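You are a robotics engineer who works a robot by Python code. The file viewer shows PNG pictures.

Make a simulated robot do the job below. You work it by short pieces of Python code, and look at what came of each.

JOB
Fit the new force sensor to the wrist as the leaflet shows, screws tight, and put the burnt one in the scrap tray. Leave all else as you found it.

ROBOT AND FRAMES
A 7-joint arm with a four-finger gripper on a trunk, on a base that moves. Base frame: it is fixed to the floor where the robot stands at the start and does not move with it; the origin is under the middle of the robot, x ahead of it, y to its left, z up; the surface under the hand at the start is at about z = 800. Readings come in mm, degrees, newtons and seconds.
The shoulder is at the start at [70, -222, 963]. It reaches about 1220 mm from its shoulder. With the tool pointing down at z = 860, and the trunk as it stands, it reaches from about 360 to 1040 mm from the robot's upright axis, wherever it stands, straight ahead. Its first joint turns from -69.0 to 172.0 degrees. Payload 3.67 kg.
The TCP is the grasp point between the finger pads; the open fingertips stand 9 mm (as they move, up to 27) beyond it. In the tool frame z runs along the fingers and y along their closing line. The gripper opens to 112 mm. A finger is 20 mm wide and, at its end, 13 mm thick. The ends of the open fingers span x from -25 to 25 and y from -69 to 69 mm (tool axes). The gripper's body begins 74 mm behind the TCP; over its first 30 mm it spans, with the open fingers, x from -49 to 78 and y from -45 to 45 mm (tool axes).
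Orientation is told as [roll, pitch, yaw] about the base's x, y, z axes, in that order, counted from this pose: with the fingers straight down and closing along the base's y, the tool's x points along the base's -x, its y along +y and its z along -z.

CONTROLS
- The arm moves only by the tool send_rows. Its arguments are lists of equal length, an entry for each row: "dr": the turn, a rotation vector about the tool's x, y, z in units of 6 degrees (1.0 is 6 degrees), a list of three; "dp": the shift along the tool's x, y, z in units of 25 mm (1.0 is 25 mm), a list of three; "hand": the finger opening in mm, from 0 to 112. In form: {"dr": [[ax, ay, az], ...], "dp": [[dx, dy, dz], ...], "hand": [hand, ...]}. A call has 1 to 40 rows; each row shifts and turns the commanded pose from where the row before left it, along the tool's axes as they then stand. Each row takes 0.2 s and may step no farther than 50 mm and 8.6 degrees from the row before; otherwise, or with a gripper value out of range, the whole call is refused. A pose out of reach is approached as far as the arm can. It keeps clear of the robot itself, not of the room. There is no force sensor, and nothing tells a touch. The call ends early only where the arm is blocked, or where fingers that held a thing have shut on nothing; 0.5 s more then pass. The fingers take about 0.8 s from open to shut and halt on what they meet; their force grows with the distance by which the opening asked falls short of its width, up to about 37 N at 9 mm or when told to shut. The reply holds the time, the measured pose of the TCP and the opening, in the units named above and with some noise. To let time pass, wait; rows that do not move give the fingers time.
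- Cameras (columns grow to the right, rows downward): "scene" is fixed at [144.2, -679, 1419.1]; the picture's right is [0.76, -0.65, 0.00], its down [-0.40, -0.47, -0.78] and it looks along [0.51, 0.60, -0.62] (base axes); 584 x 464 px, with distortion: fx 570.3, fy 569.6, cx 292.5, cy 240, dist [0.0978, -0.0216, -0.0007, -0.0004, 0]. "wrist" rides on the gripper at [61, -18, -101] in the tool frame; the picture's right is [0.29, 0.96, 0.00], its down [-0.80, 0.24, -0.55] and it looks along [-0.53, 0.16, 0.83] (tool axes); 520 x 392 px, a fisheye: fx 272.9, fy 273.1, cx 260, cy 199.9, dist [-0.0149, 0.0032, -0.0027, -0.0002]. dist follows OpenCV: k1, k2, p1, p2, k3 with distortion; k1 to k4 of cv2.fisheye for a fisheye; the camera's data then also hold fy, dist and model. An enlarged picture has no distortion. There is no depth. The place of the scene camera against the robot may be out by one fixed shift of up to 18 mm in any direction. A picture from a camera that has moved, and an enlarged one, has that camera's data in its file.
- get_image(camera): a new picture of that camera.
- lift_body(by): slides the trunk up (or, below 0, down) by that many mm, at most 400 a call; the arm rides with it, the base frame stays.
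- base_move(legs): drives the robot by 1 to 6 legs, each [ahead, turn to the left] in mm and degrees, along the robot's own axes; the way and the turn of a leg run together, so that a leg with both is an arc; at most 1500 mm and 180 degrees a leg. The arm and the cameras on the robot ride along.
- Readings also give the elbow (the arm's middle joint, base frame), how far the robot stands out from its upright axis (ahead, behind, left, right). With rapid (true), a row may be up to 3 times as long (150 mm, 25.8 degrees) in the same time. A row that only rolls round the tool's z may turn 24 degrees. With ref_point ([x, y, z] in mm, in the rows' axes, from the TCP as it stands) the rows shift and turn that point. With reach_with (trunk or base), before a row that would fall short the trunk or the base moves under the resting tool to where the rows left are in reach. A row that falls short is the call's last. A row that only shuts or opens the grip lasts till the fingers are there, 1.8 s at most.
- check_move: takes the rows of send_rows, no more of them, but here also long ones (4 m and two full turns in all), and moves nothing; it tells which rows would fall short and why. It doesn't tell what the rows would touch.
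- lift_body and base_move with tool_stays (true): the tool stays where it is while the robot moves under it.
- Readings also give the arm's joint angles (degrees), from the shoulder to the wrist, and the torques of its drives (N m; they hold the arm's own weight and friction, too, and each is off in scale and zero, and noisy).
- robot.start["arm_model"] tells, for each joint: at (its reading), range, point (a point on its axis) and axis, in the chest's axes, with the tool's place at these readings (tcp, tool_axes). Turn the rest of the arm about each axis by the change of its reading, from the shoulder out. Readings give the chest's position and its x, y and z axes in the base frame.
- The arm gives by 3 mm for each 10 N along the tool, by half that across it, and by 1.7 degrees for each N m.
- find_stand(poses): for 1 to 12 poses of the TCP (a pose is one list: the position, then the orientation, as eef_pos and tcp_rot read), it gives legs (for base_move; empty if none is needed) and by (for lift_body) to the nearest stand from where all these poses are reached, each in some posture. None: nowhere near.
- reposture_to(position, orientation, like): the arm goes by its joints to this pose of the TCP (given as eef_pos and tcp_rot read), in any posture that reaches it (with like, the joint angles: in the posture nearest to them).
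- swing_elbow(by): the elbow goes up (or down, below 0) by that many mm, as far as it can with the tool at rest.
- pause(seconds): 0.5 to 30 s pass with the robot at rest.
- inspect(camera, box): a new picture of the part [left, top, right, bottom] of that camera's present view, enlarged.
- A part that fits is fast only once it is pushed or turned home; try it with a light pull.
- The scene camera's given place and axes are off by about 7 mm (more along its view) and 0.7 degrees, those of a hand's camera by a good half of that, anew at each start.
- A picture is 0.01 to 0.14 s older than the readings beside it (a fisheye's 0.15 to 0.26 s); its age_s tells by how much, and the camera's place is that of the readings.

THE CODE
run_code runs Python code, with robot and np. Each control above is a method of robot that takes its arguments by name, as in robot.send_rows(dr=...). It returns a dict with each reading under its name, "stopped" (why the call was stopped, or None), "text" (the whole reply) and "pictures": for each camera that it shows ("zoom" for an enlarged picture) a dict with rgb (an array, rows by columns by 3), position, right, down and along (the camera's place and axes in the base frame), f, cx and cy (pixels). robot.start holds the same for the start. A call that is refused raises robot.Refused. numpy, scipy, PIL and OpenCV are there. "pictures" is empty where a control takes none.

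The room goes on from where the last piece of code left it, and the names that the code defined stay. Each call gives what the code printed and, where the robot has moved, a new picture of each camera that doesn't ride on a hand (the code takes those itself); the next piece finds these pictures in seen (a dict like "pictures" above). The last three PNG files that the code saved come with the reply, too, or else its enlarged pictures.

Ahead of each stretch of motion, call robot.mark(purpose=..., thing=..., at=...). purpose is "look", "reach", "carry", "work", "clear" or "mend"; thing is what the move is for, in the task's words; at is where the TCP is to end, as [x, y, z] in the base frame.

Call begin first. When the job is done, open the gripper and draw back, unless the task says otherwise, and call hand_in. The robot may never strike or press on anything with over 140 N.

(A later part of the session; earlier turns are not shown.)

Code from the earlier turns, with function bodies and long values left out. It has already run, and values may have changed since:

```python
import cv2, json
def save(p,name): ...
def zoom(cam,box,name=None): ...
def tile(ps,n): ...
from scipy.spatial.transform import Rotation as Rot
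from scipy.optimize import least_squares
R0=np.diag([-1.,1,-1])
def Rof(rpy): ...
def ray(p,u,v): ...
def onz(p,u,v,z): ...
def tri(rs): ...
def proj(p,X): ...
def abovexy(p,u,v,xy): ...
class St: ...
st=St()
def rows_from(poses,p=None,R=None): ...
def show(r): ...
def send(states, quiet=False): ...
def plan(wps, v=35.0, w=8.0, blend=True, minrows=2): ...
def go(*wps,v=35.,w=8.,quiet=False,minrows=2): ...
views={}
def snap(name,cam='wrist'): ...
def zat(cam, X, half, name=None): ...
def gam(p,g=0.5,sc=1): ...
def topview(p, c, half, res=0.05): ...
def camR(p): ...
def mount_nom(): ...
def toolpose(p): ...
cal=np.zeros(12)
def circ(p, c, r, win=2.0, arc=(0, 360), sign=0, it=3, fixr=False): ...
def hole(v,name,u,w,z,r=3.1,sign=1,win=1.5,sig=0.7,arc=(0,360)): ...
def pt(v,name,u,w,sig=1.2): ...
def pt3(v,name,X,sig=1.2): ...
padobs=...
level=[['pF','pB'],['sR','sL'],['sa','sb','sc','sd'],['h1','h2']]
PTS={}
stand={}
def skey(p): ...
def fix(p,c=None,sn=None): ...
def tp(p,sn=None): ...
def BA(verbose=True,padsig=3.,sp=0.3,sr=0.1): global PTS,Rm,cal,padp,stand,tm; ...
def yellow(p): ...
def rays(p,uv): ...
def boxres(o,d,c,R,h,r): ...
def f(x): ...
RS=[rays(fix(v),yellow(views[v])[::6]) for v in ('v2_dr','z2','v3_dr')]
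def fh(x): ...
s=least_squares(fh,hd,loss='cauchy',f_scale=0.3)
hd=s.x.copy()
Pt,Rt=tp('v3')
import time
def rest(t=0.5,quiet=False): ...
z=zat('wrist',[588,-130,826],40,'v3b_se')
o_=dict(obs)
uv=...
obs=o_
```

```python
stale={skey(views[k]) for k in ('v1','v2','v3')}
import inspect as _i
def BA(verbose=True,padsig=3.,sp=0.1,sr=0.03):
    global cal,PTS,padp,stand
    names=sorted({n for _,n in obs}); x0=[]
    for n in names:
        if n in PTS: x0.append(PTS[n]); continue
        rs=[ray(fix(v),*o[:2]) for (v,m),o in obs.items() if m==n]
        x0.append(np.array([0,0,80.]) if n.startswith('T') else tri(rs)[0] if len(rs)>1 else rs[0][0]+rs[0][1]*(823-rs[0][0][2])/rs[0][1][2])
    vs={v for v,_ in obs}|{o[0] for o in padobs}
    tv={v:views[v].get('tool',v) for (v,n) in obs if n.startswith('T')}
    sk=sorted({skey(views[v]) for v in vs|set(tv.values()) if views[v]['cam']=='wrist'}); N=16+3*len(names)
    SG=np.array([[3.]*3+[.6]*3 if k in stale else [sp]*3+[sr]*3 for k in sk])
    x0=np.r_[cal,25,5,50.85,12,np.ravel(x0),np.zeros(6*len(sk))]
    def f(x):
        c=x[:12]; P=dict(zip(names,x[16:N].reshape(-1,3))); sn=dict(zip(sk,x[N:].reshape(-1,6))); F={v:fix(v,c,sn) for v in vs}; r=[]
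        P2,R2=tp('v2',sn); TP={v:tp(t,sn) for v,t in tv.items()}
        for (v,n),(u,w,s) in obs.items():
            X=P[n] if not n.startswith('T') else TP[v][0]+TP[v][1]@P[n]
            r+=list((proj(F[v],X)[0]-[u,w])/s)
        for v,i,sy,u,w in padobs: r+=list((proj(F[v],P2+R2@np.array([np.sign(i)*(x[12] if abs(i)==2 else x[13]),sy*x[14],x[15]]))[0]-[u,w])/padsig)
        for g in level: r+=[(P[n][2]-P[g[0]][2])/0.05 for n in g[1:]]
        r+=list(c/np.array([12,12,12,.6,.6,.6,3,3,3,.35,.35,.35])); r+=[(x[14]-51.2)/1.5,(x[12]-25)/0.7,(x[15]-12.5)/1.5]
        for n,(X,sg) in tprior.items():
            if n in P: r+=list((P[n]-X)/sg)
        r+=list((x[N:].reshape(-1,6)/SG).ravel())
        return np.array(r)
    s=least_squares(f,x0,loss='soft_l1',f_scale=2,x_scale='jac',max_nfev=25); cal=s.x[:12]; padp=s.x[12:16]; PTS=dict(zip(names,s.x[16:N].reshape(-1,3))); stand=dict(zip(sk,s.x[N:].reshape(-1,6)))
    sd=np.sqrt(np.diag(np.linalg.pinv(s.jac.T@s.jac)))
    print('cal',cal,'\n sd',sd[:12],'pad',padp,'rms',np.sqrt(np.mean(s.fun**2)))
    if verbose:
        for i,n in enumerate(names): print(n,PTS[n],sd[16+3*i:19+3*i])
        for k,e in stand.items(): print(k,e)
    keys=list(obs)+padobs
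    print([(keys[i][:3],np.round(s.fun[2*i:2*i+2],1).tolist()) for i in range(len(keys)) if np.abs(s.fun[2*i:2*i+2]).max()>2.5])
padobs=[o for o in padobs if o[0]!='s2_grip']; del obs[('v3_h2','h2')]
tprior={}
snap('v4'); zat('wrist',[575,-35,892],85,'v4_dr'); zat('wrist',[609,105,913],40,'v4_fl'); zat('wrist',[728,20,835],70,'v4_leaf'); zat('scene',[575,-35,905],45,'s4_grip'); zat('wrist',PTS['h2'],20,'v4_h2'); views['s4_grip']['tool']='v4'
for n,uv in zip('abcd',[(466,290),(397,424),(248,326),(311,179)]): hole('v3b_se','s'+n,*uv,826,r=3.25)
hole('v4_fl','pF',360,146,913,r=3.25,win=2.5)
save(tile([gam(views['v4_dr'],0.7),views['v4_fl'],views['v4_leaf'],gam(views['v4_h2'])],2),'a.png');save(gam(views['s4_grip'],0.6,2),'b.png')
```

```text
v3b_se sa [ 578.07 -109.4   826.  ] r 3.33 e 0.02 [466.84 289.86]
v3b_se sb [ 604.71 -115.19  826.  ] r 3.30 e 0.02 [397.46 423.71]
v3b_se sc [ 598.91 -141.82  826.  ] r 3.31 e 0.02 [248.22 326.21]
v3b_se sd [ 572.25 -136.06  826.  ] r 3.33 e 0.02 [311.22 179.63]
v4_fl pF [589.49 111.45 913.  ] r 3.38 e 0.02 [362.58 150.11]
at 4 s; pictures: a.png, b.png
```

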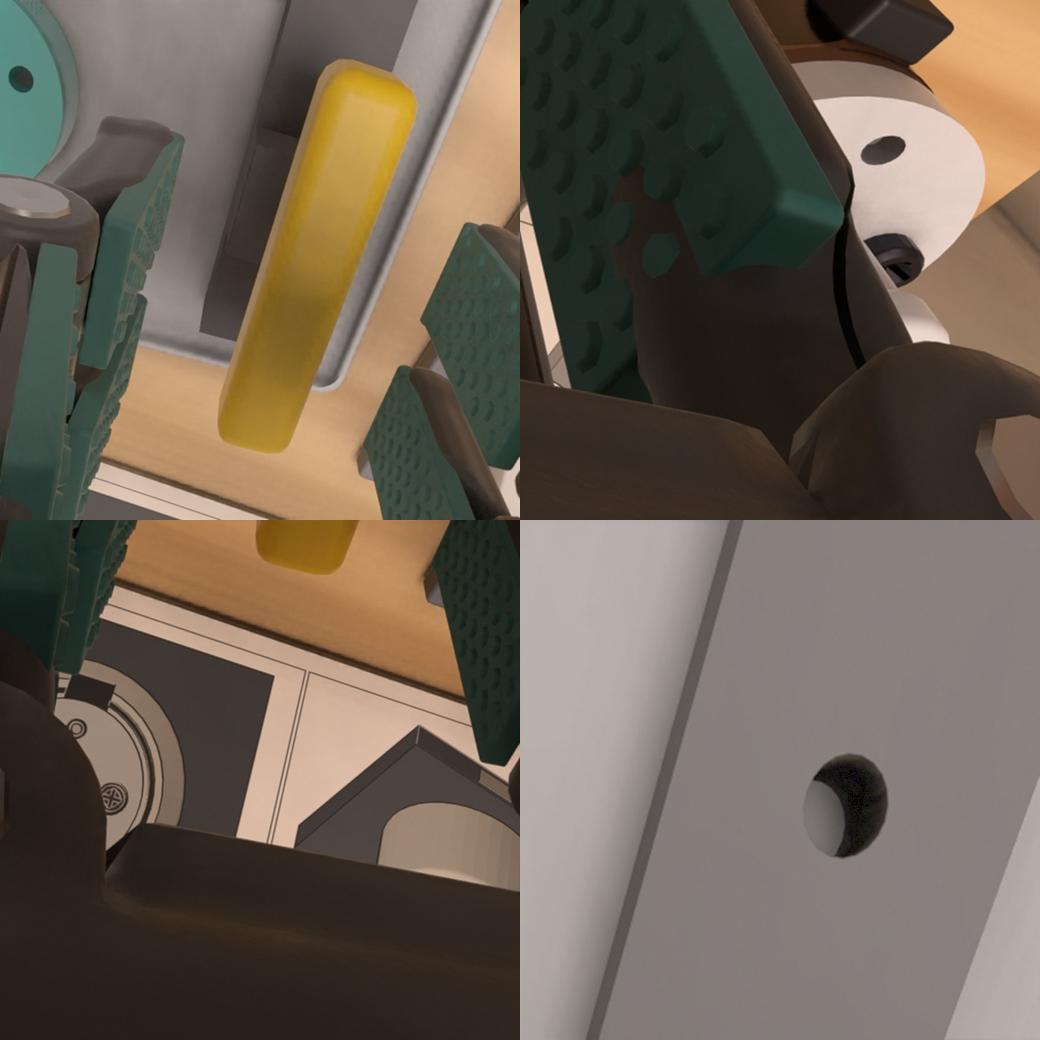

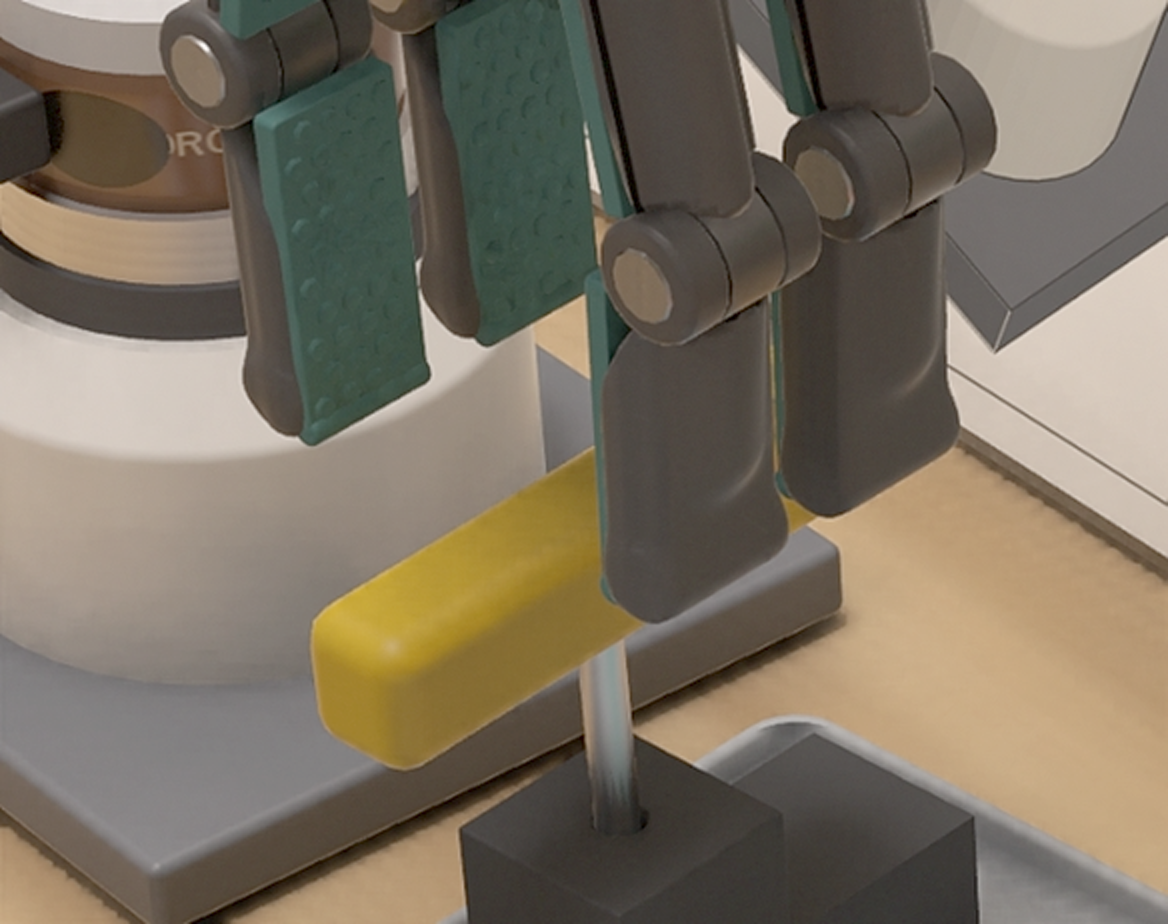

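```python
pt('v4_leaf','L1',274,676-520); pt('v4_leaf','L2',419,726-520); pt('v4_leaf','L4',308,671.5-520); pt('v4_h2','h2',846-520,805.5-520,1.5)
for n,a,b,X in [('Tp1',(311,447),(465,221),(25.5,26,25)),('Tp2',(432,377),(419,321),(5.2,26,25)),('Tp3',(486,347),(400,365),(-5.2,26,25))]:
    pt('s4_grip',n,a[0]/2,a[1]/2,1.5); pt('v4_dr',n,*b,1.5); tprior[n]=(np.array(X),np.array([.7,1.5,1.5]))
pt('v4_dr','barc',200,332,1.5); pt('s4_grip','barc',974/2,816/2,1.0)
BA()
def yellow(p,smin=185):
    h=cv2.cvtColor(p['rgb'],cv2.COLOR_RGB2HSV); m=((h[...,1]>smin)&(h[...,0]>12)&(h[...,0]<32)&(h[...,2]>60)).astype(np.uint8)
    m=cv2.morphologyEx(m,cv2.MORPH_OPEN,np.ones((3,3),np.uint8))
    cs,_=cv2.findContours(m,cv2.RETR_EXTERNAL,cv2.CHAIN_APPROX_NONE); return max(cs,key=cv2.contourArea)[:,0,:].astype(float)
RS=[rays(fix(v),yellow(views[v])[::6]) for v in ('v2_dr','z2','v4_dr')]
s=least_squares(fh,[575,-33,890,0,0,7.7,42,8.4,9.6,4.3],loss='cauchy',f_scale=0.3); print(s.x,np.median(np.abs(s.fun))); hd=s.x.copy()
print(tp('v4')[0])
```

```text
cal [-16.66  -7.86  -6.05   0.83   0.29   1.07  -2.73  -4.34  -2.81   0.29
  -0.09   0.3 ] 
 sd [3.42 4.57 3.98 0.2  0.2  0.11 0.74 0.42 1.33 0.2  0.13 0.07] pad [25.85  5.26 53.35 13.54] rms 2.35042121643946
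L1 [715.06   8.35 817.16] [1.25 1.11 1.63]
L2 [716.31  64.13 816.64] [1.48 1.16 1.8 ]
L3 [740.95  27.45 861.59] [1.4  1.1  1.57]
L4 [713.34  19.84 811.33] [1.3  1.11 1.68]
Tp1 [18.39 33.55 38.47] [3.43 3.46 8.55]
Tp2 [ 5.48 25.53 24.53] [0.52 0.47 1.03]
Tp3 [-4.3  25.49 24.23] [0.57 0.47 1.04]
barc [628.78 -38.95 827.26] [0.89 1.24 1.42]
h1 [450.37 -49.4  829.24] [0.91 1.07 1.22]
h2 [495.24 -43.17 829.24] [0.78 1.03 1.22]
pB [626.79 105.26 914.55] [0.8  0.62 1.21]
pF [588.44 105.56 914.55] [0.68 0.49 1.21]
sL [607.97 124.62 918.21] [0.73 0.52 1.21]
sR [607.59  86.08 918.2 ] [0.7  0.58 1.21]
sa [ 577.8  -111.06  826.9 ] [0.63 1.36 1.23]
sb [ 604.32 -116.82  826.9 ] [0.64 1.4  1.23]
sc [ 598.49 -143.26  826.89] [0.63 1.53 1.24]
sd [ 572.01 -137.5   826.89] [0.63 1.49 1.23]
(510.3, 167.5, 968.3) [-0.04 -0.2   0.   -0.02  0.   -0.02]
(534.4, 99.9, 983.4) [-0.35  0.95 -0.21  0.12  0.09  0.06]
(556.0, 9.2, 966.8) [ 0.19  1.    0.52  0.4  -0.1   0.05]
(576.6, -34.7, 935.8) [ 0.05 -1.17 -0.27 -0.21 -0.   -0.03]
(576.8, -34.7, 935.6) [ 0.19 -0.52  0.4  -0.08 -0.02 -0.11]
[(('v4_fl', 'pF'), [-5.7, -1.2]), (('v4_h2', 'h2'), [-4.3, 0.1]), (('s4_grip', 'Tp1'), [4.5, 15.6]), (('v4_dr', 'Tp1'), [2.6, 17.1])]
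[573.75 -33.51 892.65  -4.51  -0.96   7.77  41.66   8.71   9.33   4.36] 0.17722019837702074
[575.44 -36.01 935.21]
at 4 s; pictures: none, as the robot has not moved
```

```python
for n in tprior: PTS[n]=tprior[n][0].copy()
_ls=least_squares
def least_squares(f,x0,**k):
    if k.get('max_nfev')==25:
        s=_ls(f,x0,method='lm'); k['max_nfev']=40; return _ls(f,s.x,**k)
    return _ls(f,x0,**k)
BA()
RS=[rays(fix(v),yellow(views[v])[::6]) for v in ('v2_dr','z2','v4_dr')]
s=least_squares(fh,[575,-33,890,0,0,7.7,42,8.4,9.6,4.3],loss='cauchy',f_scale=0.3); print(s.x,np.median(np.abs(s.fun))); hd=s.x.copy()
print(tp('v4')[0])
```

```text
cal [-8.12 -2.58 -9.21  0.7   0.03  1.08 -4.67 -3.09  0.52  0.28 -0.19  0.2 ] 
 sd [2.43 2.91 2.72 0.18 0.17 0.1  0.58 0.33 0.96 0.19 0.1  0.05] pad [24.97  5.08 51.41 12.67] rms 0.33687729493749463
L1 [715.09  10.75 816.33] [1.   0.58 1.34]
L2 [716.21  66.08 815.83] [1.2  0.85 1.51]
L3 [740.91  30.08 860.22] [1.1  0.68 1.33]
L4 [713.39  22.17 810.51] [1.04 0.62 1.38]
Tp1 [25.29 25.26 24.94] [0.43 0.4  0.89]
Tp2 [ 5.1  25.06 24.54] [0.45 0.42 0.9 ]
Tp3 [-5.02 25.56 25.09] [0.47 0.43 0.89]
barc [628.7  -37.17 827.47] [0.72 0.62 1.13]
h1 [452.61 -46.5  828.39] [0.59 0.43 0.93]
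h2 [497.21 -40.42 828.39] [0.56 0.33 0.93]
pB [627.74 107.64 912.74] [0.54 0.4  0.93]
pF [589.5  107.38 912.74] [0.45 0.27 0.93]
sL [608.82 126.55 916.61] [0.5  0.35 0.95]
sR [608.53  88.25 916.6 ] [0.48 0.31 0.95]
sa [ 579.22 -107.89  826.07] [0.51 0.37 0.95]
sb [ 605.48 -113.6   826.07] [0.53 0.38 0.95]
sc [ 599.79 -139.85  826.06] [0.52 0.42 0.95]
sd [ 573.51 -134.16  826.07] [0.51 0.42 0.95]
(510.3, 167.5, 968.3) [-0.01  0.   -0.02  0.    0.    0.  ]
(534.4, 99.9, 983.4) [-1.18  1.82  0.46  0.23 -0.11  0.1 ]
(556.0, 9.2, 966.8) [ 0.39  3.59  1.39  0.15  0.07 -0.04]
(576.6, -34.7, 935.8) [ 0.01 -0.01  0.01 -0.    0.   -0.  ]
(576.8, -34.7, 935.6) [ 0.12  0.81  1.2   0.09  0.09 -0.  ]
[]
[575.47 -30.07 890.76  -0.61  -0.83   7.74  41.2    8.29   9.22   3.73] 0.1283100901900256
[575.4  -34.84 935.49]
at 4 s; pictures: none, as the robot has not moved
```

```python
def true():
    p=robot.get_image(camera='wrist')['pictures']['wrist']; Pt,Rt=toolpose(p); return Pt,Rt
def rep():
    Pt,Rt=true(); e=Pt-st.p; er=np.degrees(Rot.from_matrix(Rt@st.R.T).as_rotvec()); print('   true',Pt,'err',e,'rot err',er); return e
e=rep()
robot.mark(purpose='reach',thing='screwdriver',at=[576,-30,900])
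g=np.array([576.2,-29.9,900])-e
go((*(g+[0,0,20]),7.7,50),(*g,7.7,40),v=20); rep()
```

```text
true [575.39 -34.84 935.48] err [ 0.39 -0.34 -2.52] rot err [-0.05 -0.01  0.07]
t 5.3 pos [576.8, -31.1, 901.6] rot [-0.1, 0.2, 7.7] gap 40.0 stopped None | cmd [575.8, -29.6, 902.5] 7.7 err [1.0, -1.5, -0.9]
   q [156.7, 9.2, 31.3, 119.8, -26.7, -47.5, 37.7] tau [31.03, 2.51, 6.79, -12.87, 0.24, -0.03, -0.04] chest [-0.1, -0.1, 962.4]
   true [576.7  -29.03 902.54] err [0.89 0.53 0.02] rot err [-0.13  0.09  0.11]
at 5 s; pictures: scene
```

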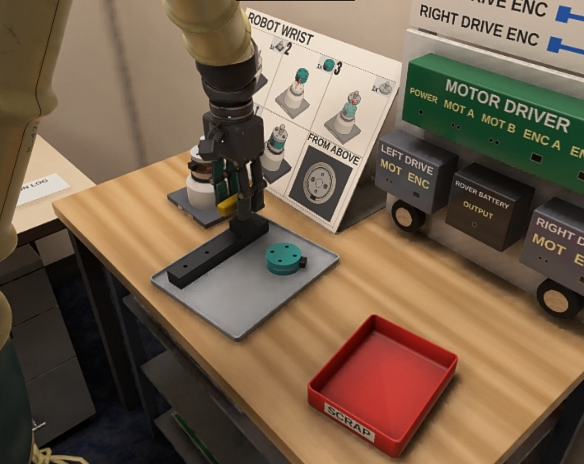

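```python
z=zat('wrist',[575,-30,892],110,'v5_dr'); zat('wrist',[588,-125,826],45,'v5_se')
def chk(v,names,r=3.25):
    p=fix(v)
    for n in names:
        c,rr,e=circ(p,PTS[n],r,2.0,sign=1); print('  ',v,n,c-PTS[n],'r %.2f e %.2f'%(rr,e))
chk('v5_se',['sc','sd','sa'])
o,d=rays(fix(z),yellow(z)[::6])
s=least_squares(lambda x: boxres(o,d,np.r_[x[:2],hd[2]],Rot.from_euler('xyz',[hd[3],hd[4],x[2]],degrees=True).as_matrix(),hd[6:9],hd[9]),[575,-30,7.7],loss='cauchy',f_scale=0.3); print(s.x)
save(tile([z,views['v5_se']],2),'a.png')
```

```text
v5_se sc [0.47 0.28 0.  ] r 3.28 e 0.02
   v5_se sd [0.33 0.31 0.  ] r 3.29 e 0.02
   v5_se sa [0.34 0.45 0.  ] r 3.30 e 0.02
[575.84 -29.01   7.51]
at 5 s; pictures: a.png
```

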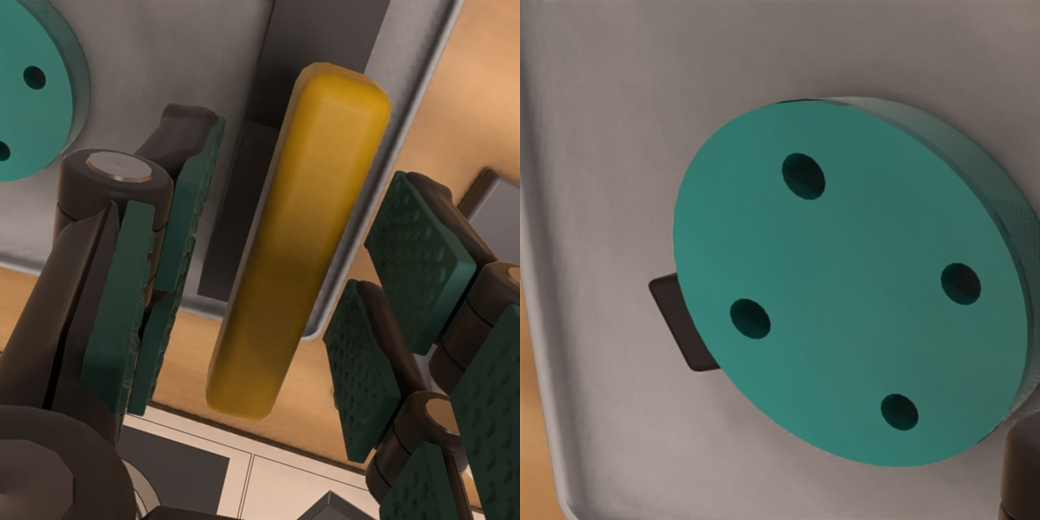

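```python
def grip(h,quiet=False): return send([[*st.p,st.yaw,h]],quiet)
grip(0); rep(); drv_home=(true(),st.p.copy(),st.yaw)
zat('scene',[576,-30,860],22,'s_hold2'); zat('wrist',[575,-30,892],110,'v6_dr')
robot.mark(purpose='carry',thing='screwdriver',at=[608.5,88,1005])
go((st.p[0],st.p[1],st.p[2]+62,7.7,0),v=18); rep()
snap('v7'); z=zat('scene',[576,-30,905],42,'s7'); z['tool']='v7'
save(tile([gam(views['s_hold2'],0.7),gam(z,0.7)],2),'a.png'); save(tile([views['v6_dr'],views['v7']],2),'b.png')
```

```text
t 5.8 pos [577.7, -29.8, 901.8] rot [-0.1, 0.2, 7.7] gap 17.8 stopped None | cmd [575.8, -29.6, 902.5] 7.7 err [1.9, -0.2, -0.7]
   q [156.7, 9.2, 31.3, 119.8, -26.7, -47.6, 37.7] tau [31.39, 3.59, 6.89, -13.55, 0.24, -0.19, -0.04] chest [0.0, -0.3, 962.4]
   true [578.01 -30.66 901.59] err [ 2.2  -1.1  -0.94] rot err [-0.11  0.15  0.06]
t 7.3 pos [576.5, -30.1, 964.2] rot [-0.1, 0.2, 7.7] gap 17.8 stopped None | cmd [575.8, -29.6, 964.5] 7.7 err [0.7, -0.5, -0.3]
   q [160.5, 10.9, 32.8, 116.9, -24.0, -54.6, 35.8] tau [29.65, 1.2, 7.63, -14.15, 0.31, -0.14, -0.13] chest [0.1, -0.3, 962.4]
   true [575.63 -29.19 962.72] err [-0.19  0.38 -1.81] rot err [-0.06  0.15  0.05]
at 7 s; pictures: scene, a.png, b.png
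```

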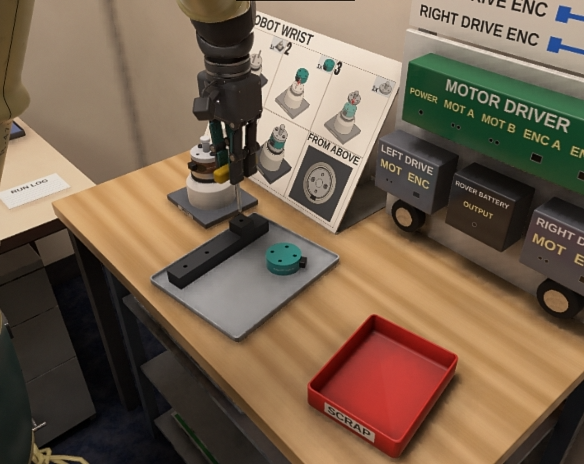

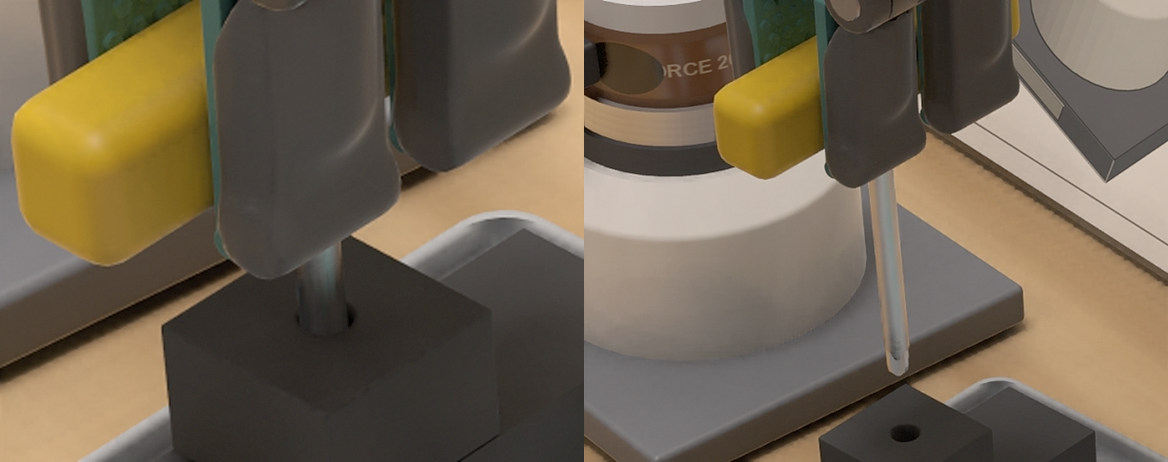

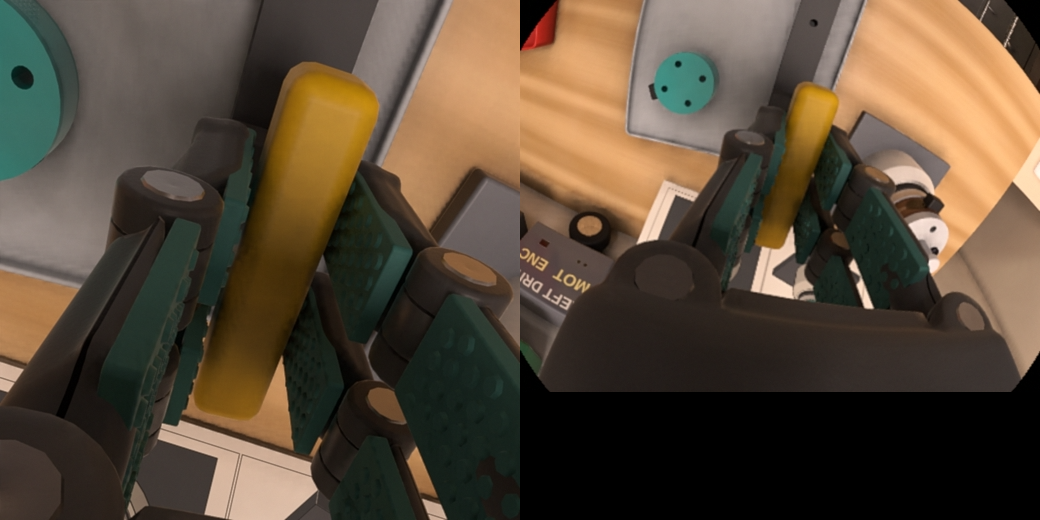

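```python
chk('v5_dr',['sa']); chk('v6_dr',['sa'])
rest(); rep()
snap('v8'); zat('wrist',[589,-124,826],36,'v8_se'); chk('v8_se',['sa','sb','sc','sd'])
zat('wrist',PTS['h2'],20,'v8_h2'); zat('wrist',[605,107,913],36,'v8_fl'); chk('v8_fl',['pF'])
z=zat('scene',[576,-30,868],16,'s8'); z['tool']='v8'
save(tile([gam(views['v8_h2']),views['v8_fl']],2),'a.png'); save(gam(z,0.8,2),'b.png')
AM=robot.start['arm_model']
def fk(r):
    q=np.radians(np.array(r['joint angles'])-AM['at']); R=np.eye(3); t=np.zeros(3)
    for a,p_,qq in zip(AM['axis'],AM['point'],q):
        Ri=Rot.from_rotvec(np.array(a)/np.linalg.norm(a)*qq).as_matrix(); ti=np.array(p_)-Ri@np.array(p_); t=R@ti+t; R=R@Ri
    C=np.array(r['chest axes']).T
    return np.array(r['chest position'])+C@(R@np.array(AM['tcp'])+t), C@R@np.array(AM['tool_axes']).T
for c,y,r in st.log: print(c,fk(r)[0]-c,np.array(r['eef_pos'])-c)
```

```text
v5_dr sa [0.34 0.4  0.  ] r 3.22 e 0.03
   v6_dr sa [ 1.07 -1.07  0.  ] r 3.21 e 0.03
t 7.8 pos [576.3, -30.0, 964.2] rot [-0.1, 0.2, 7.7] gap 17.8 stopped None | cmd [575.8, -29.6, 964.5] 7.7 err [0.5, -0.4, -0.3]
   q [160.5, 10.9, 32.8, 116.9, -24.0, -54.6, 35.8] tau [28.7, 1.73, 7.2, -13.98, 0.27, 0.08, -0.09] chest [-0.1, -0.3, 962.4]
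   true [575.43 -29.2  962.71] err [-0.39  0.36 -1.81] rot err [-0.07  0.15  0.04]
   v8_se sa [-1.57 -0.17  0.  ] r 3.28 e 0.02
   v8_se sb [-1.58 -0.17  0.  ] r 3.26 e 0.02
   v8_se sc [-1.63 -0.16  0.  ] r 3.27 e 0.02
   v8_se sd [-1.6  -0.16  0.  ] r 3.28 e 0.02
   v8_fl pF [-1.3  -0.62  0.  ] r 3.27 e 0.02
[535. 100. 985.] [-0.87 -0.36 -1.56] [-0.6 -0.1 -1.6]
[556.  10. 968.] [ 0.52 -1.02 -0.72] [ 0.  -0.8 -1.2]
[575.  -34.5 938. ] [ 0.06 -0.96 -3.12] [ 1.8 -0.2 -2.4]
[575.  -34.5 938. ] [ 0.11 -1.12 -2.19] [ 1.6 -0.2 -2.2]
[575.81 -29.56 902.52] [ 1.1  -0.65 -0.9 ] [ 0.99 -1.54 -0.92]
[575.81 -29.56 902.52] [ 0.92 -1.11 -0.96] [ 1.89 -0.24 -0.72]
[575.81 -29.56 964.52] [ 1.15 -0.24 -1.68] [ 0.69 -0.54 -0.32]
[575.81 -29.56 964.52] [ 0.95 -0.24 -1.57] [ 0.49 -0.44 -0.32]
at 8 s; pictures: scene, a.png, b.png
```

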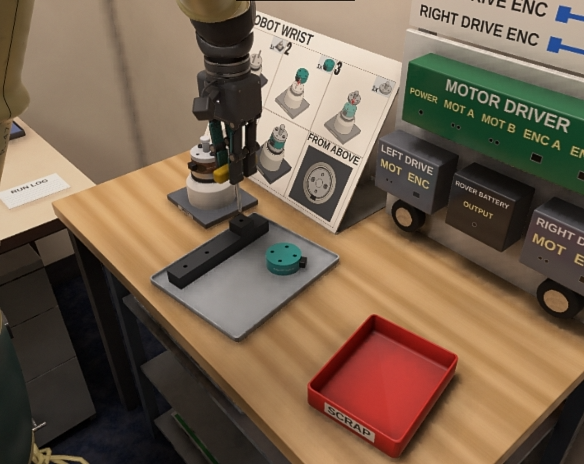

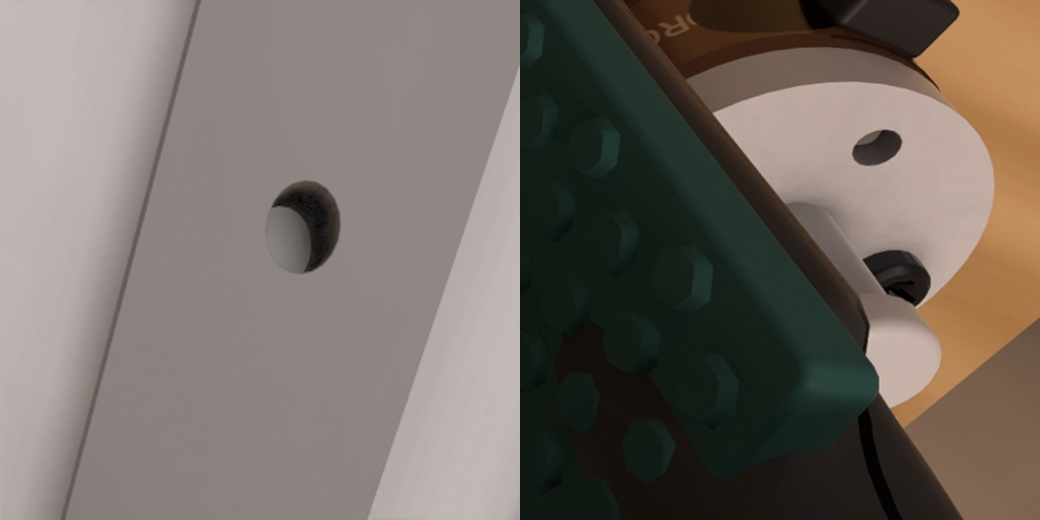

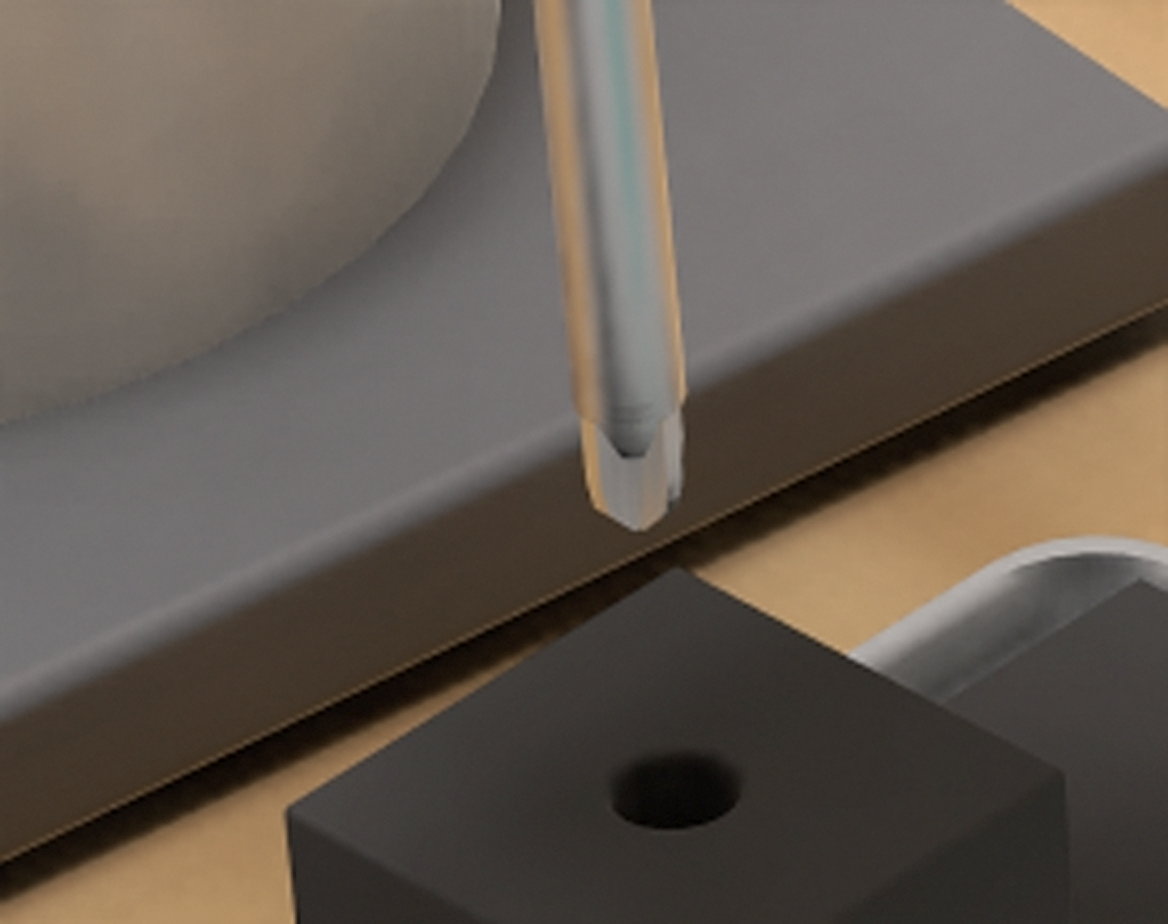

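```python
def fused(p,off=np.array([0.6,-0.4,-1.3])):
    if isinstance(p,str): p=views[p]
    Pc,Rc=toolpose(p); L=[r for c,y,r in st.log if r['eef_pos']==p['read'][0]] or [robot.start]
    Pf,Rf=fk(L[-1]); Pe=np.array(p['read'][0]); Re=Rof(p['read'][1])
    return (Pc+Pe+2*Pf)/4, Rot.from_matrix(np.array([Rc,Re,Rot.from_matrix(Rf).as_matrix()])).mean().as_matrix()
def tp(p,sn=None):
    sn=stand if sn is None else sn
    if isinstance(p,str): p=views[p]
    if 'fu' not in p: p['fu']=fused(p)
    Pt,Rt=p['fu']; e=sn.get(skey(p))
    if e is not None: Pt=Pt+e[:3]; Rt=Rot.from_rotvec(np.radians(e[3:])).as_matrix()@Rt
    return Pt,Rt
def true():
    p=snap('tmp'); del views['tmp']; return fused(p)
def autoholes(v,names,r=3.27,win=2.5):
    for n in names: hole(v,n,*proj(fix(v),PTS[n])[0],PTS[n][2],r=r,win=win)
stand={}
autoholes('v8_se',['sa','sb','sc','sd']); autoholes('v8_fl',['pF']); pt('v8_h2','h2',303,227,1.5)
Pt,Rt=tp('v8'); tip=abovexy(fix('s8'),638/2,512/2,Pt); print(Pt,tip,Rt.T@(tip-Pt))
pt('s8','Ttip',638/2,512/2,1.0); PTS['Ttip']=Rt.T@(tip-Pt)
print('holder',circ(fix('s8'),onz(fix('s8'),677/2,790/2,847),3.6,1,sign=1))
L=PTS['Ttip'][2]
robot.mark(purpose='carry',thing='screwdriver',at=[608.5,88.2,916.6+L])
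go((580,-15,1015,-20,0),(598,50,1030,-65,0),(608,88.6,916.6+L+8,-90,0),v=30); rest(); rep()
snap('v9'); z=zat('scene',[608.5,88,922],16,'s9'); z['tool']='v9'
save(views['v9'],'a.png'); save(gam(z,0.8,2),'b.png')
```

```text
v8_se sa [ 578.59 -108.81  826.07] r 3.29 e 0.02 [430.8 252.9]
v8_se sb [ 604.89 -114.52  826.07] r 3.27 e 0.02 [358.1  394.81]
v8_se sc [ 599.15 -140.84  826.06] r 3.27 e 0.02 [204.59 291.16]
v8_se sd [ 572.84 -135.12  826.07] r 3.29 e 0.01 [271.58 137.31]
v8_fl pF [589.25 106.62 912.74] r 3.28 e 0.03 [356.43 147.46]
[576.31 -29.7  963.21] [576.   -29.49 866.47] [-0.04  0.41 96.74]
holder (array([577.42, -28.62, 847.  ]), np.float64(3.463676441833818), np.float64(0.061500927888772594))
t 11.0 pos [609.2, 88.0, 1021.8] rot [-0.1, 0.0, -89.9] gap 17.8 stopped None | cmd [608.0, 88.6, 1021.3] -90.0 err [1.2, -0.6, 0.5]
   q [164.3, -7.0, 30.1, 102.8, -2.3, -60.2, 121.8] tau [28.45, 14.77, 1.32, -16.36, 0.08, 0.07, -0.15] chest [-0.2, -0.1, 963.1]
t 11.5 pos [609.3, 87.9, 1021.9] rot [-0.1, 0.0, -89.9] gap 17.8 stopped None | cmd [608.0, 88.6, 1021.3] -90.0 err [1.3, -0.7, 0.6]
   q [164.3, -7.0, 30.1, 102.8, -2.3, -60.3, 121.7] tau [28.6, 13.94, 1.67, -16.81, 0.19, -0.02, -0.12] chest [0.0, -0.2, 963.1]
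   true [ 608.87   88.05 1021.3 ] err [ 0.87 -0.55 -0.04] rot err [-0.08  0.12  0.15]
at 11 s; pictures: scene, a.png, b.png
```

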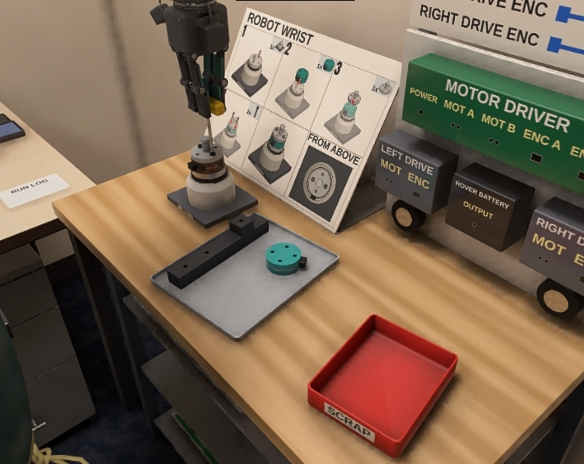

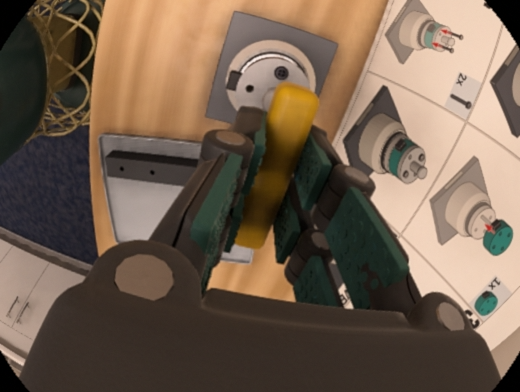

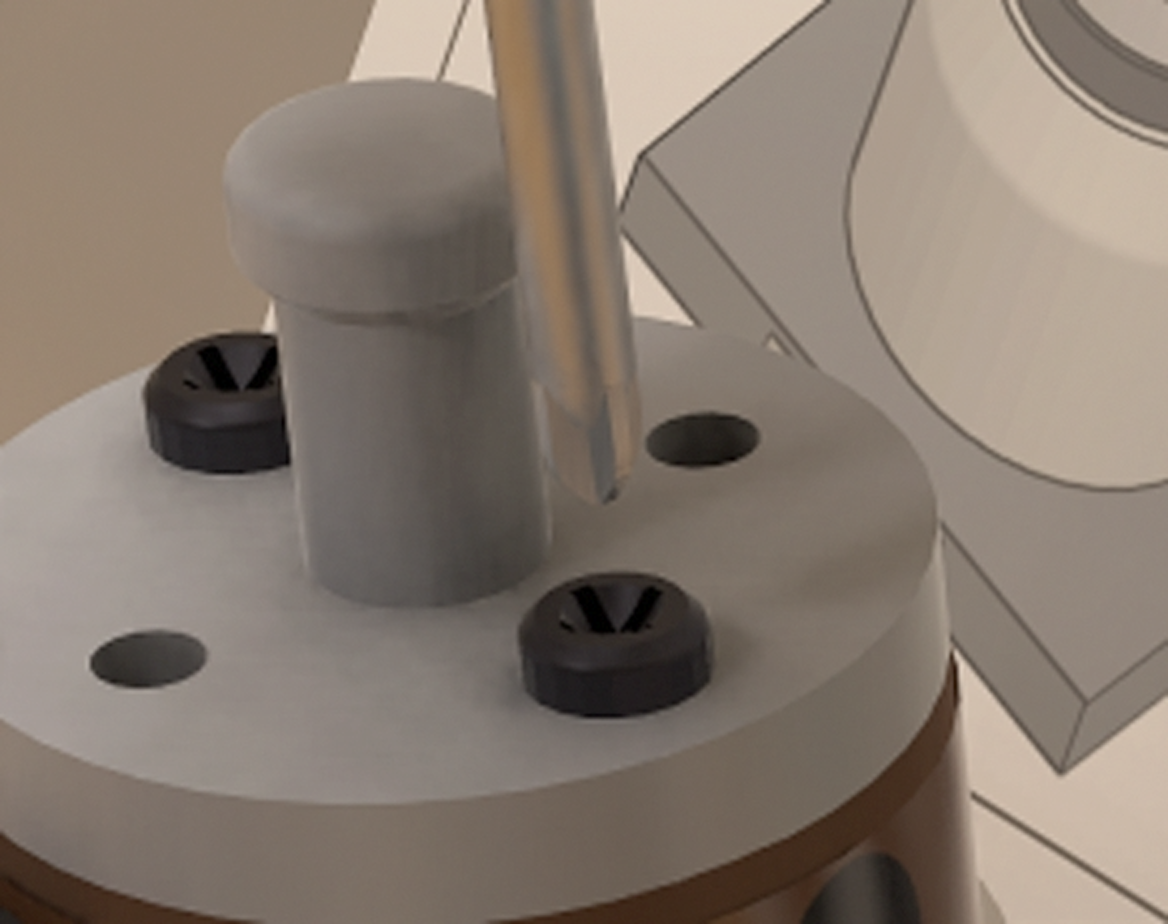

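```python
zat('wrist',[603,115,913],30,'v9_fl'); zat('wrist',[475,-43,828],26,'v9_bar'); zat('wrist',[728,50,835],35,'v9_leaf')
autoholes('v9_fl',['pF']); autoholes('v9_bar',['h1','h2'],r=3.5)
c,r_,e=circ(fix('v9_fl'),PTS['sL']-[0,0,1.5],5.5,2,sign=1); print(c,r_,e); uv=proj(fix('v9_fl'),c+[0,0,1.5])[0]; pt('v9_fl','sL',*uv,1.0)
pt('s9','Ttip',600/2,488/2,1.0)
def mark(v,names,g=0.7):
    im=gam(views[v],g).copy()
    for n in names:
        u,w=proj(fix(v),PTS[n] if isinstance(n,str) else np.array(n,float))[0]; cv2.drawMarker(im,(int(round(u)),int(round(w))),(255,0,0),cv2.MARKER_CROSS,9,1)
    return im
tprior['Ttip']=(np.array([0,0,97.]),np.array([1.5,0.7,10]))
BA(sp=0.35,sr=0.05)
save(tile([mark('v9_fl',['pF','sL']),mark('v9_bar',['h1','h2']),mark('v9_leaf',['L2','L3']),mark('s9',['sR','sL'])],2),'a.png')
Pt,Rt=tp('v9'); print('tip',Pt+Rt@PTS['Ttip'])
```

```text
v9_fl pF [590.1  106.96 912.74] r 3.30 e 0.02 [156.16 290.1 ]
v9_bar h1 [453.49 -46.85 828.39] r 3.49 e 0.02 [165.24 254.33]
v9_bar h2 [498.07 -40.87 828.39] r 3.50 e 0.03 [439.19 292.13]
[609.14 125.89 915.11] 5.386518411884649 0.020826728889716595
cal [-8.44 -0.55 -7.74  0.58  0.16  1.   -4.6  -2.64  0.68  0.24 -0.36  0.12] 
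 sd [2.26 2.32 2.51 0.13 0.14 0.09 0.35 0.25 0.88 0.08 0.08 0.07] pad [24.93  5.07 51.27 12.55] rms 0.32456422230301235
L1 [714.96   9.55 816.68] [0.88 0.53 1.3 ]
L2 [716.13  64.79 816.  ] [1.07 0.78 1.45]
L3 [740.76  29.   860.44] [1.02 0.65 1.25]
L4 [713.28  20.93 810.83] [0.9  0.57 1.33]
Tp1 [25.2  25.26 25.  ] [0.36 0.4  0.88]
Tp2 [ 5.04 25.05 24.56] [0.41 0.41 0.89]
Tp3 [-5.06 25.54 25.09] [0.43 0.43 0.89]
Ttip [-0.38  0.34 97.28] [0.29 0.19 0.84]
barc [628.64 -38.17 827.88] [0.6  0.62 1.12]
h1 [452.73 -47.32 828.73] [0.45 0.37 0.88]
h2 [497.34 -41.27 828.73] [0.39 0.32 0.88]
pB [627.87 106.89 912.45] [0.39 0.37 0.84]
pF [589.7  106.64 912.45] [0.29 0.24 0.84]
sL [608.8  125.62 916.43] [0.31 0.27 0.85]
sR [608.61  87.51 916.43] [0.32 0.27 0.85]
sa [ 579.14 -108.73  826.72] [0.36 0.42 0.92]
sb [ 605.38 -114.47  826.73] [0.37 0.43 0.92]
sc [ 599.69 -140.72  826.72] [0.39 0.48 0.92]
sd [ 573.43 -134.99  826.73] [0.38 0.47 0.92]
(510.3, 167.5, 968.3) [ 0.11  0.09 -0.03  0.01 -0.01  0.01]
(534.4, 99.9, 983.4) [ 0.16  1.42  0.18  0.13  0.04 -0.  ]
(556.0, 9.2, 966.8) [-0.23  2.87  1.12  0.11  0.18 -0.03]
(576.3, -30.0, 964.2) [ 0.29  0.18  0.02  0.   -0.02  0.02]
(576.6, -34.7, 935.8) [-0.19 -0.34 -0.   -0.02  0.02 -0.02]
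(576.8, -34.7, 935.6) [-0.01  0.41  1.63  0.08  0.1  -0.02]
(609.3, 87.9, 1021.9) [-0.19 -0.01 -0.01  0.    0.    0.  ]
[]
tip [608.81  87.53 924.01]
at 11 s; pictures: a.png
```

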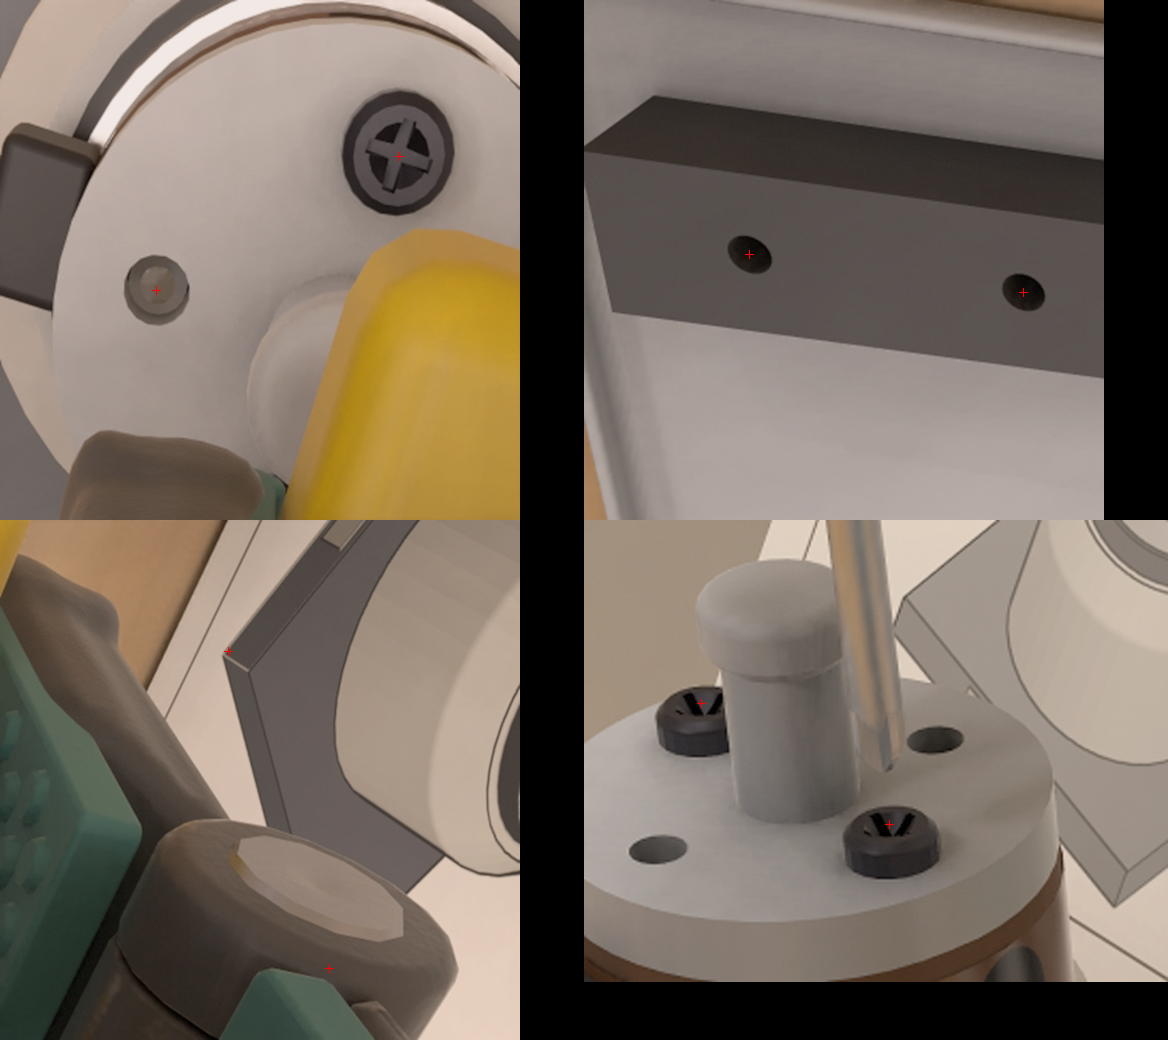

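```python
def jac(r,ext=0):
    q=np.radians(np.array(r['joint angles'])-AM['at']); R=np.eye(3); t=np.zeros(3); A=[];Pp=[]
    for a,p_,qq in zip(AM['axis'],AM['point'],q):
        a=np.array(a)/np.linalg.norm(a); A.append(R@a); Pp.append(R@np.array(p_)+t)
        Ri=Rot.from_rotvec(a*qq).as_matrix(); ti=np.array(p_)-Ri@np.array(p_); t=R@ti+t; R=R@Ri
    X=R@np.array(AM['tcp'])+t-[0,0,ext]
    return np.array([np.cross(a,X-p_)/1000 for a,p_ in zip(A,Pp)])
def force(ref,r=None,ext=97):
    r=r or st.last; J=jac(r,ext); w=1/np.array([.7,.7,.4,.5,.1,.12,.1])
    d=np.array(r['joint torques'])-ref['joint torques']
    return -np.linalg.lstsq(J*w[:,None],d*w,rcond=None)[0], round(d[6],2)
def track(a,b,X,h=30,guess=None):
    # shift of the patch round X from scene picture a to b, as the point on the vertical plane across the view
    A,B=fix(a),fix(b); u,v=np.round(proj(A,np.array(X,float))[0]).astype(int)
    T=A['rgb'][v-h:v+h+1,u-h:u+h+1]; m=cv2.matchTemplate(B['rgb'],T,cv2.TM_CCOEFF_NORMED); j,i=np.unravel_index(m.argmax(),m.shape)
    sub=lambda l,c,r: 0.5*(l-r)/(l-2*c+r)
    uu=i+h+sub(*m[j,i-1:i+2]); vv=j+h+sub(*m[j-1:j+2,i])
    return abovexy(B,uu,vv,X)-abovexy(A,u,v,X),round(float(m.max()),2)
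free=st.last; ga=zat('scene',[608.5,88,965],45)
robot.mark(purpose='work',thing='screw (near): loosen',at=[608.6,87.5,1010])
cR=np.array([607.9,88.6]); 
go((*cR,1008.3,-90,0),v=5); rep(); print(force(free))
gb=zat('scene',[608.5,88,965],45); print(track(ga,gb,[608.5,50,1009]))
z=zat('scene',[608.5,88,922],16); save(tile([gam(z,0.8),gb],2),'a.png')
```

```text
t 12.4 pos [609.7, 87.7, 1012.4] rot [-0.2, 0.0, -89.9] gap 17.8 stopped None | cmd [607.9, 88.6, 1008.3] -90.0 err [1.8, -0.9, 4.1]
   q [163.8, -7.3, 29.9, 103.3, -2.2, -59.2, 121.6] tau [24.56, 12.42, 1.22, -12.4, 0.21, 0.06, -0.19] chest [-0.4, -0.2, 963.3]
   true [ 609.43   87.89 1011.53] err [ 1.53 -0.71  3.23] rot err [-0.07  0.15  0.17]
(array([-0.07,  0.06,  8.6 ]), np.float64(-0.07))
(array([ 0.07, -0.05, -9.93]), 0.99)
at 12 s; pictures: scene, a.png
```

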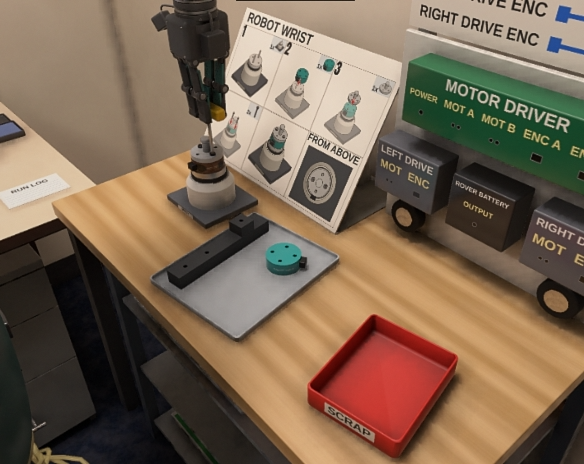

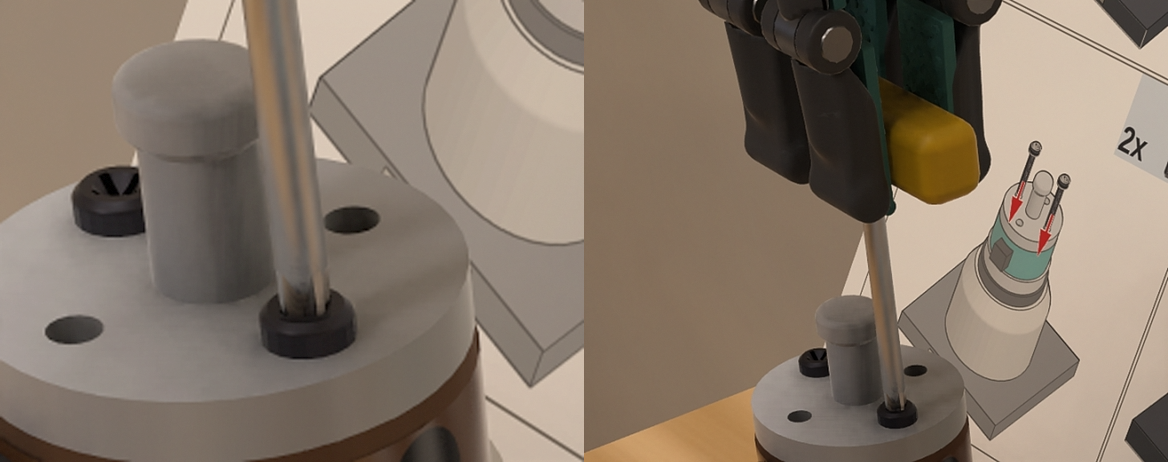

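```python
za=zat('scene',[608.5,88,918],12)
go((*st.p,0,0),w=8); rep(); print(force(free))
zb=zat('scene',[608.5,88,918],12); save(tile([gam(za,0.6),gam(zb,0.6)],2),'a.png'); print(track(za,zb,[605,83,915],h=22))
```

```text
t 15.3 pos [609.2, 87.5, 1012.6] rot [-0.5, 0.1, -0.3] gap 17.8 stopped None | cmd [607.9, 88.6, 1008.3] 0.0 err [1.3, -1.1, 4.3]
   q [151.0, 8.6, 48.3, 103.3, -29.9, -65.7, 56.4] tau [30.07, 4.68, 9.31, -11.59, 0.58, 0.96, -0.05] chest [-0.2, -0.2, 962.7]
   true [ 608.92   88.21 1011.3 ] err [ 1.02 -0.39  3.  ] rot err [-0.47  0.04 -0.34]
(array([ 1.61, -5.26,  2.58]), np.float64(0.07))
(array([-16.4 ,   9.62,  17.55]), 0.97)
at 15 s; pictures: scene, a.png
```

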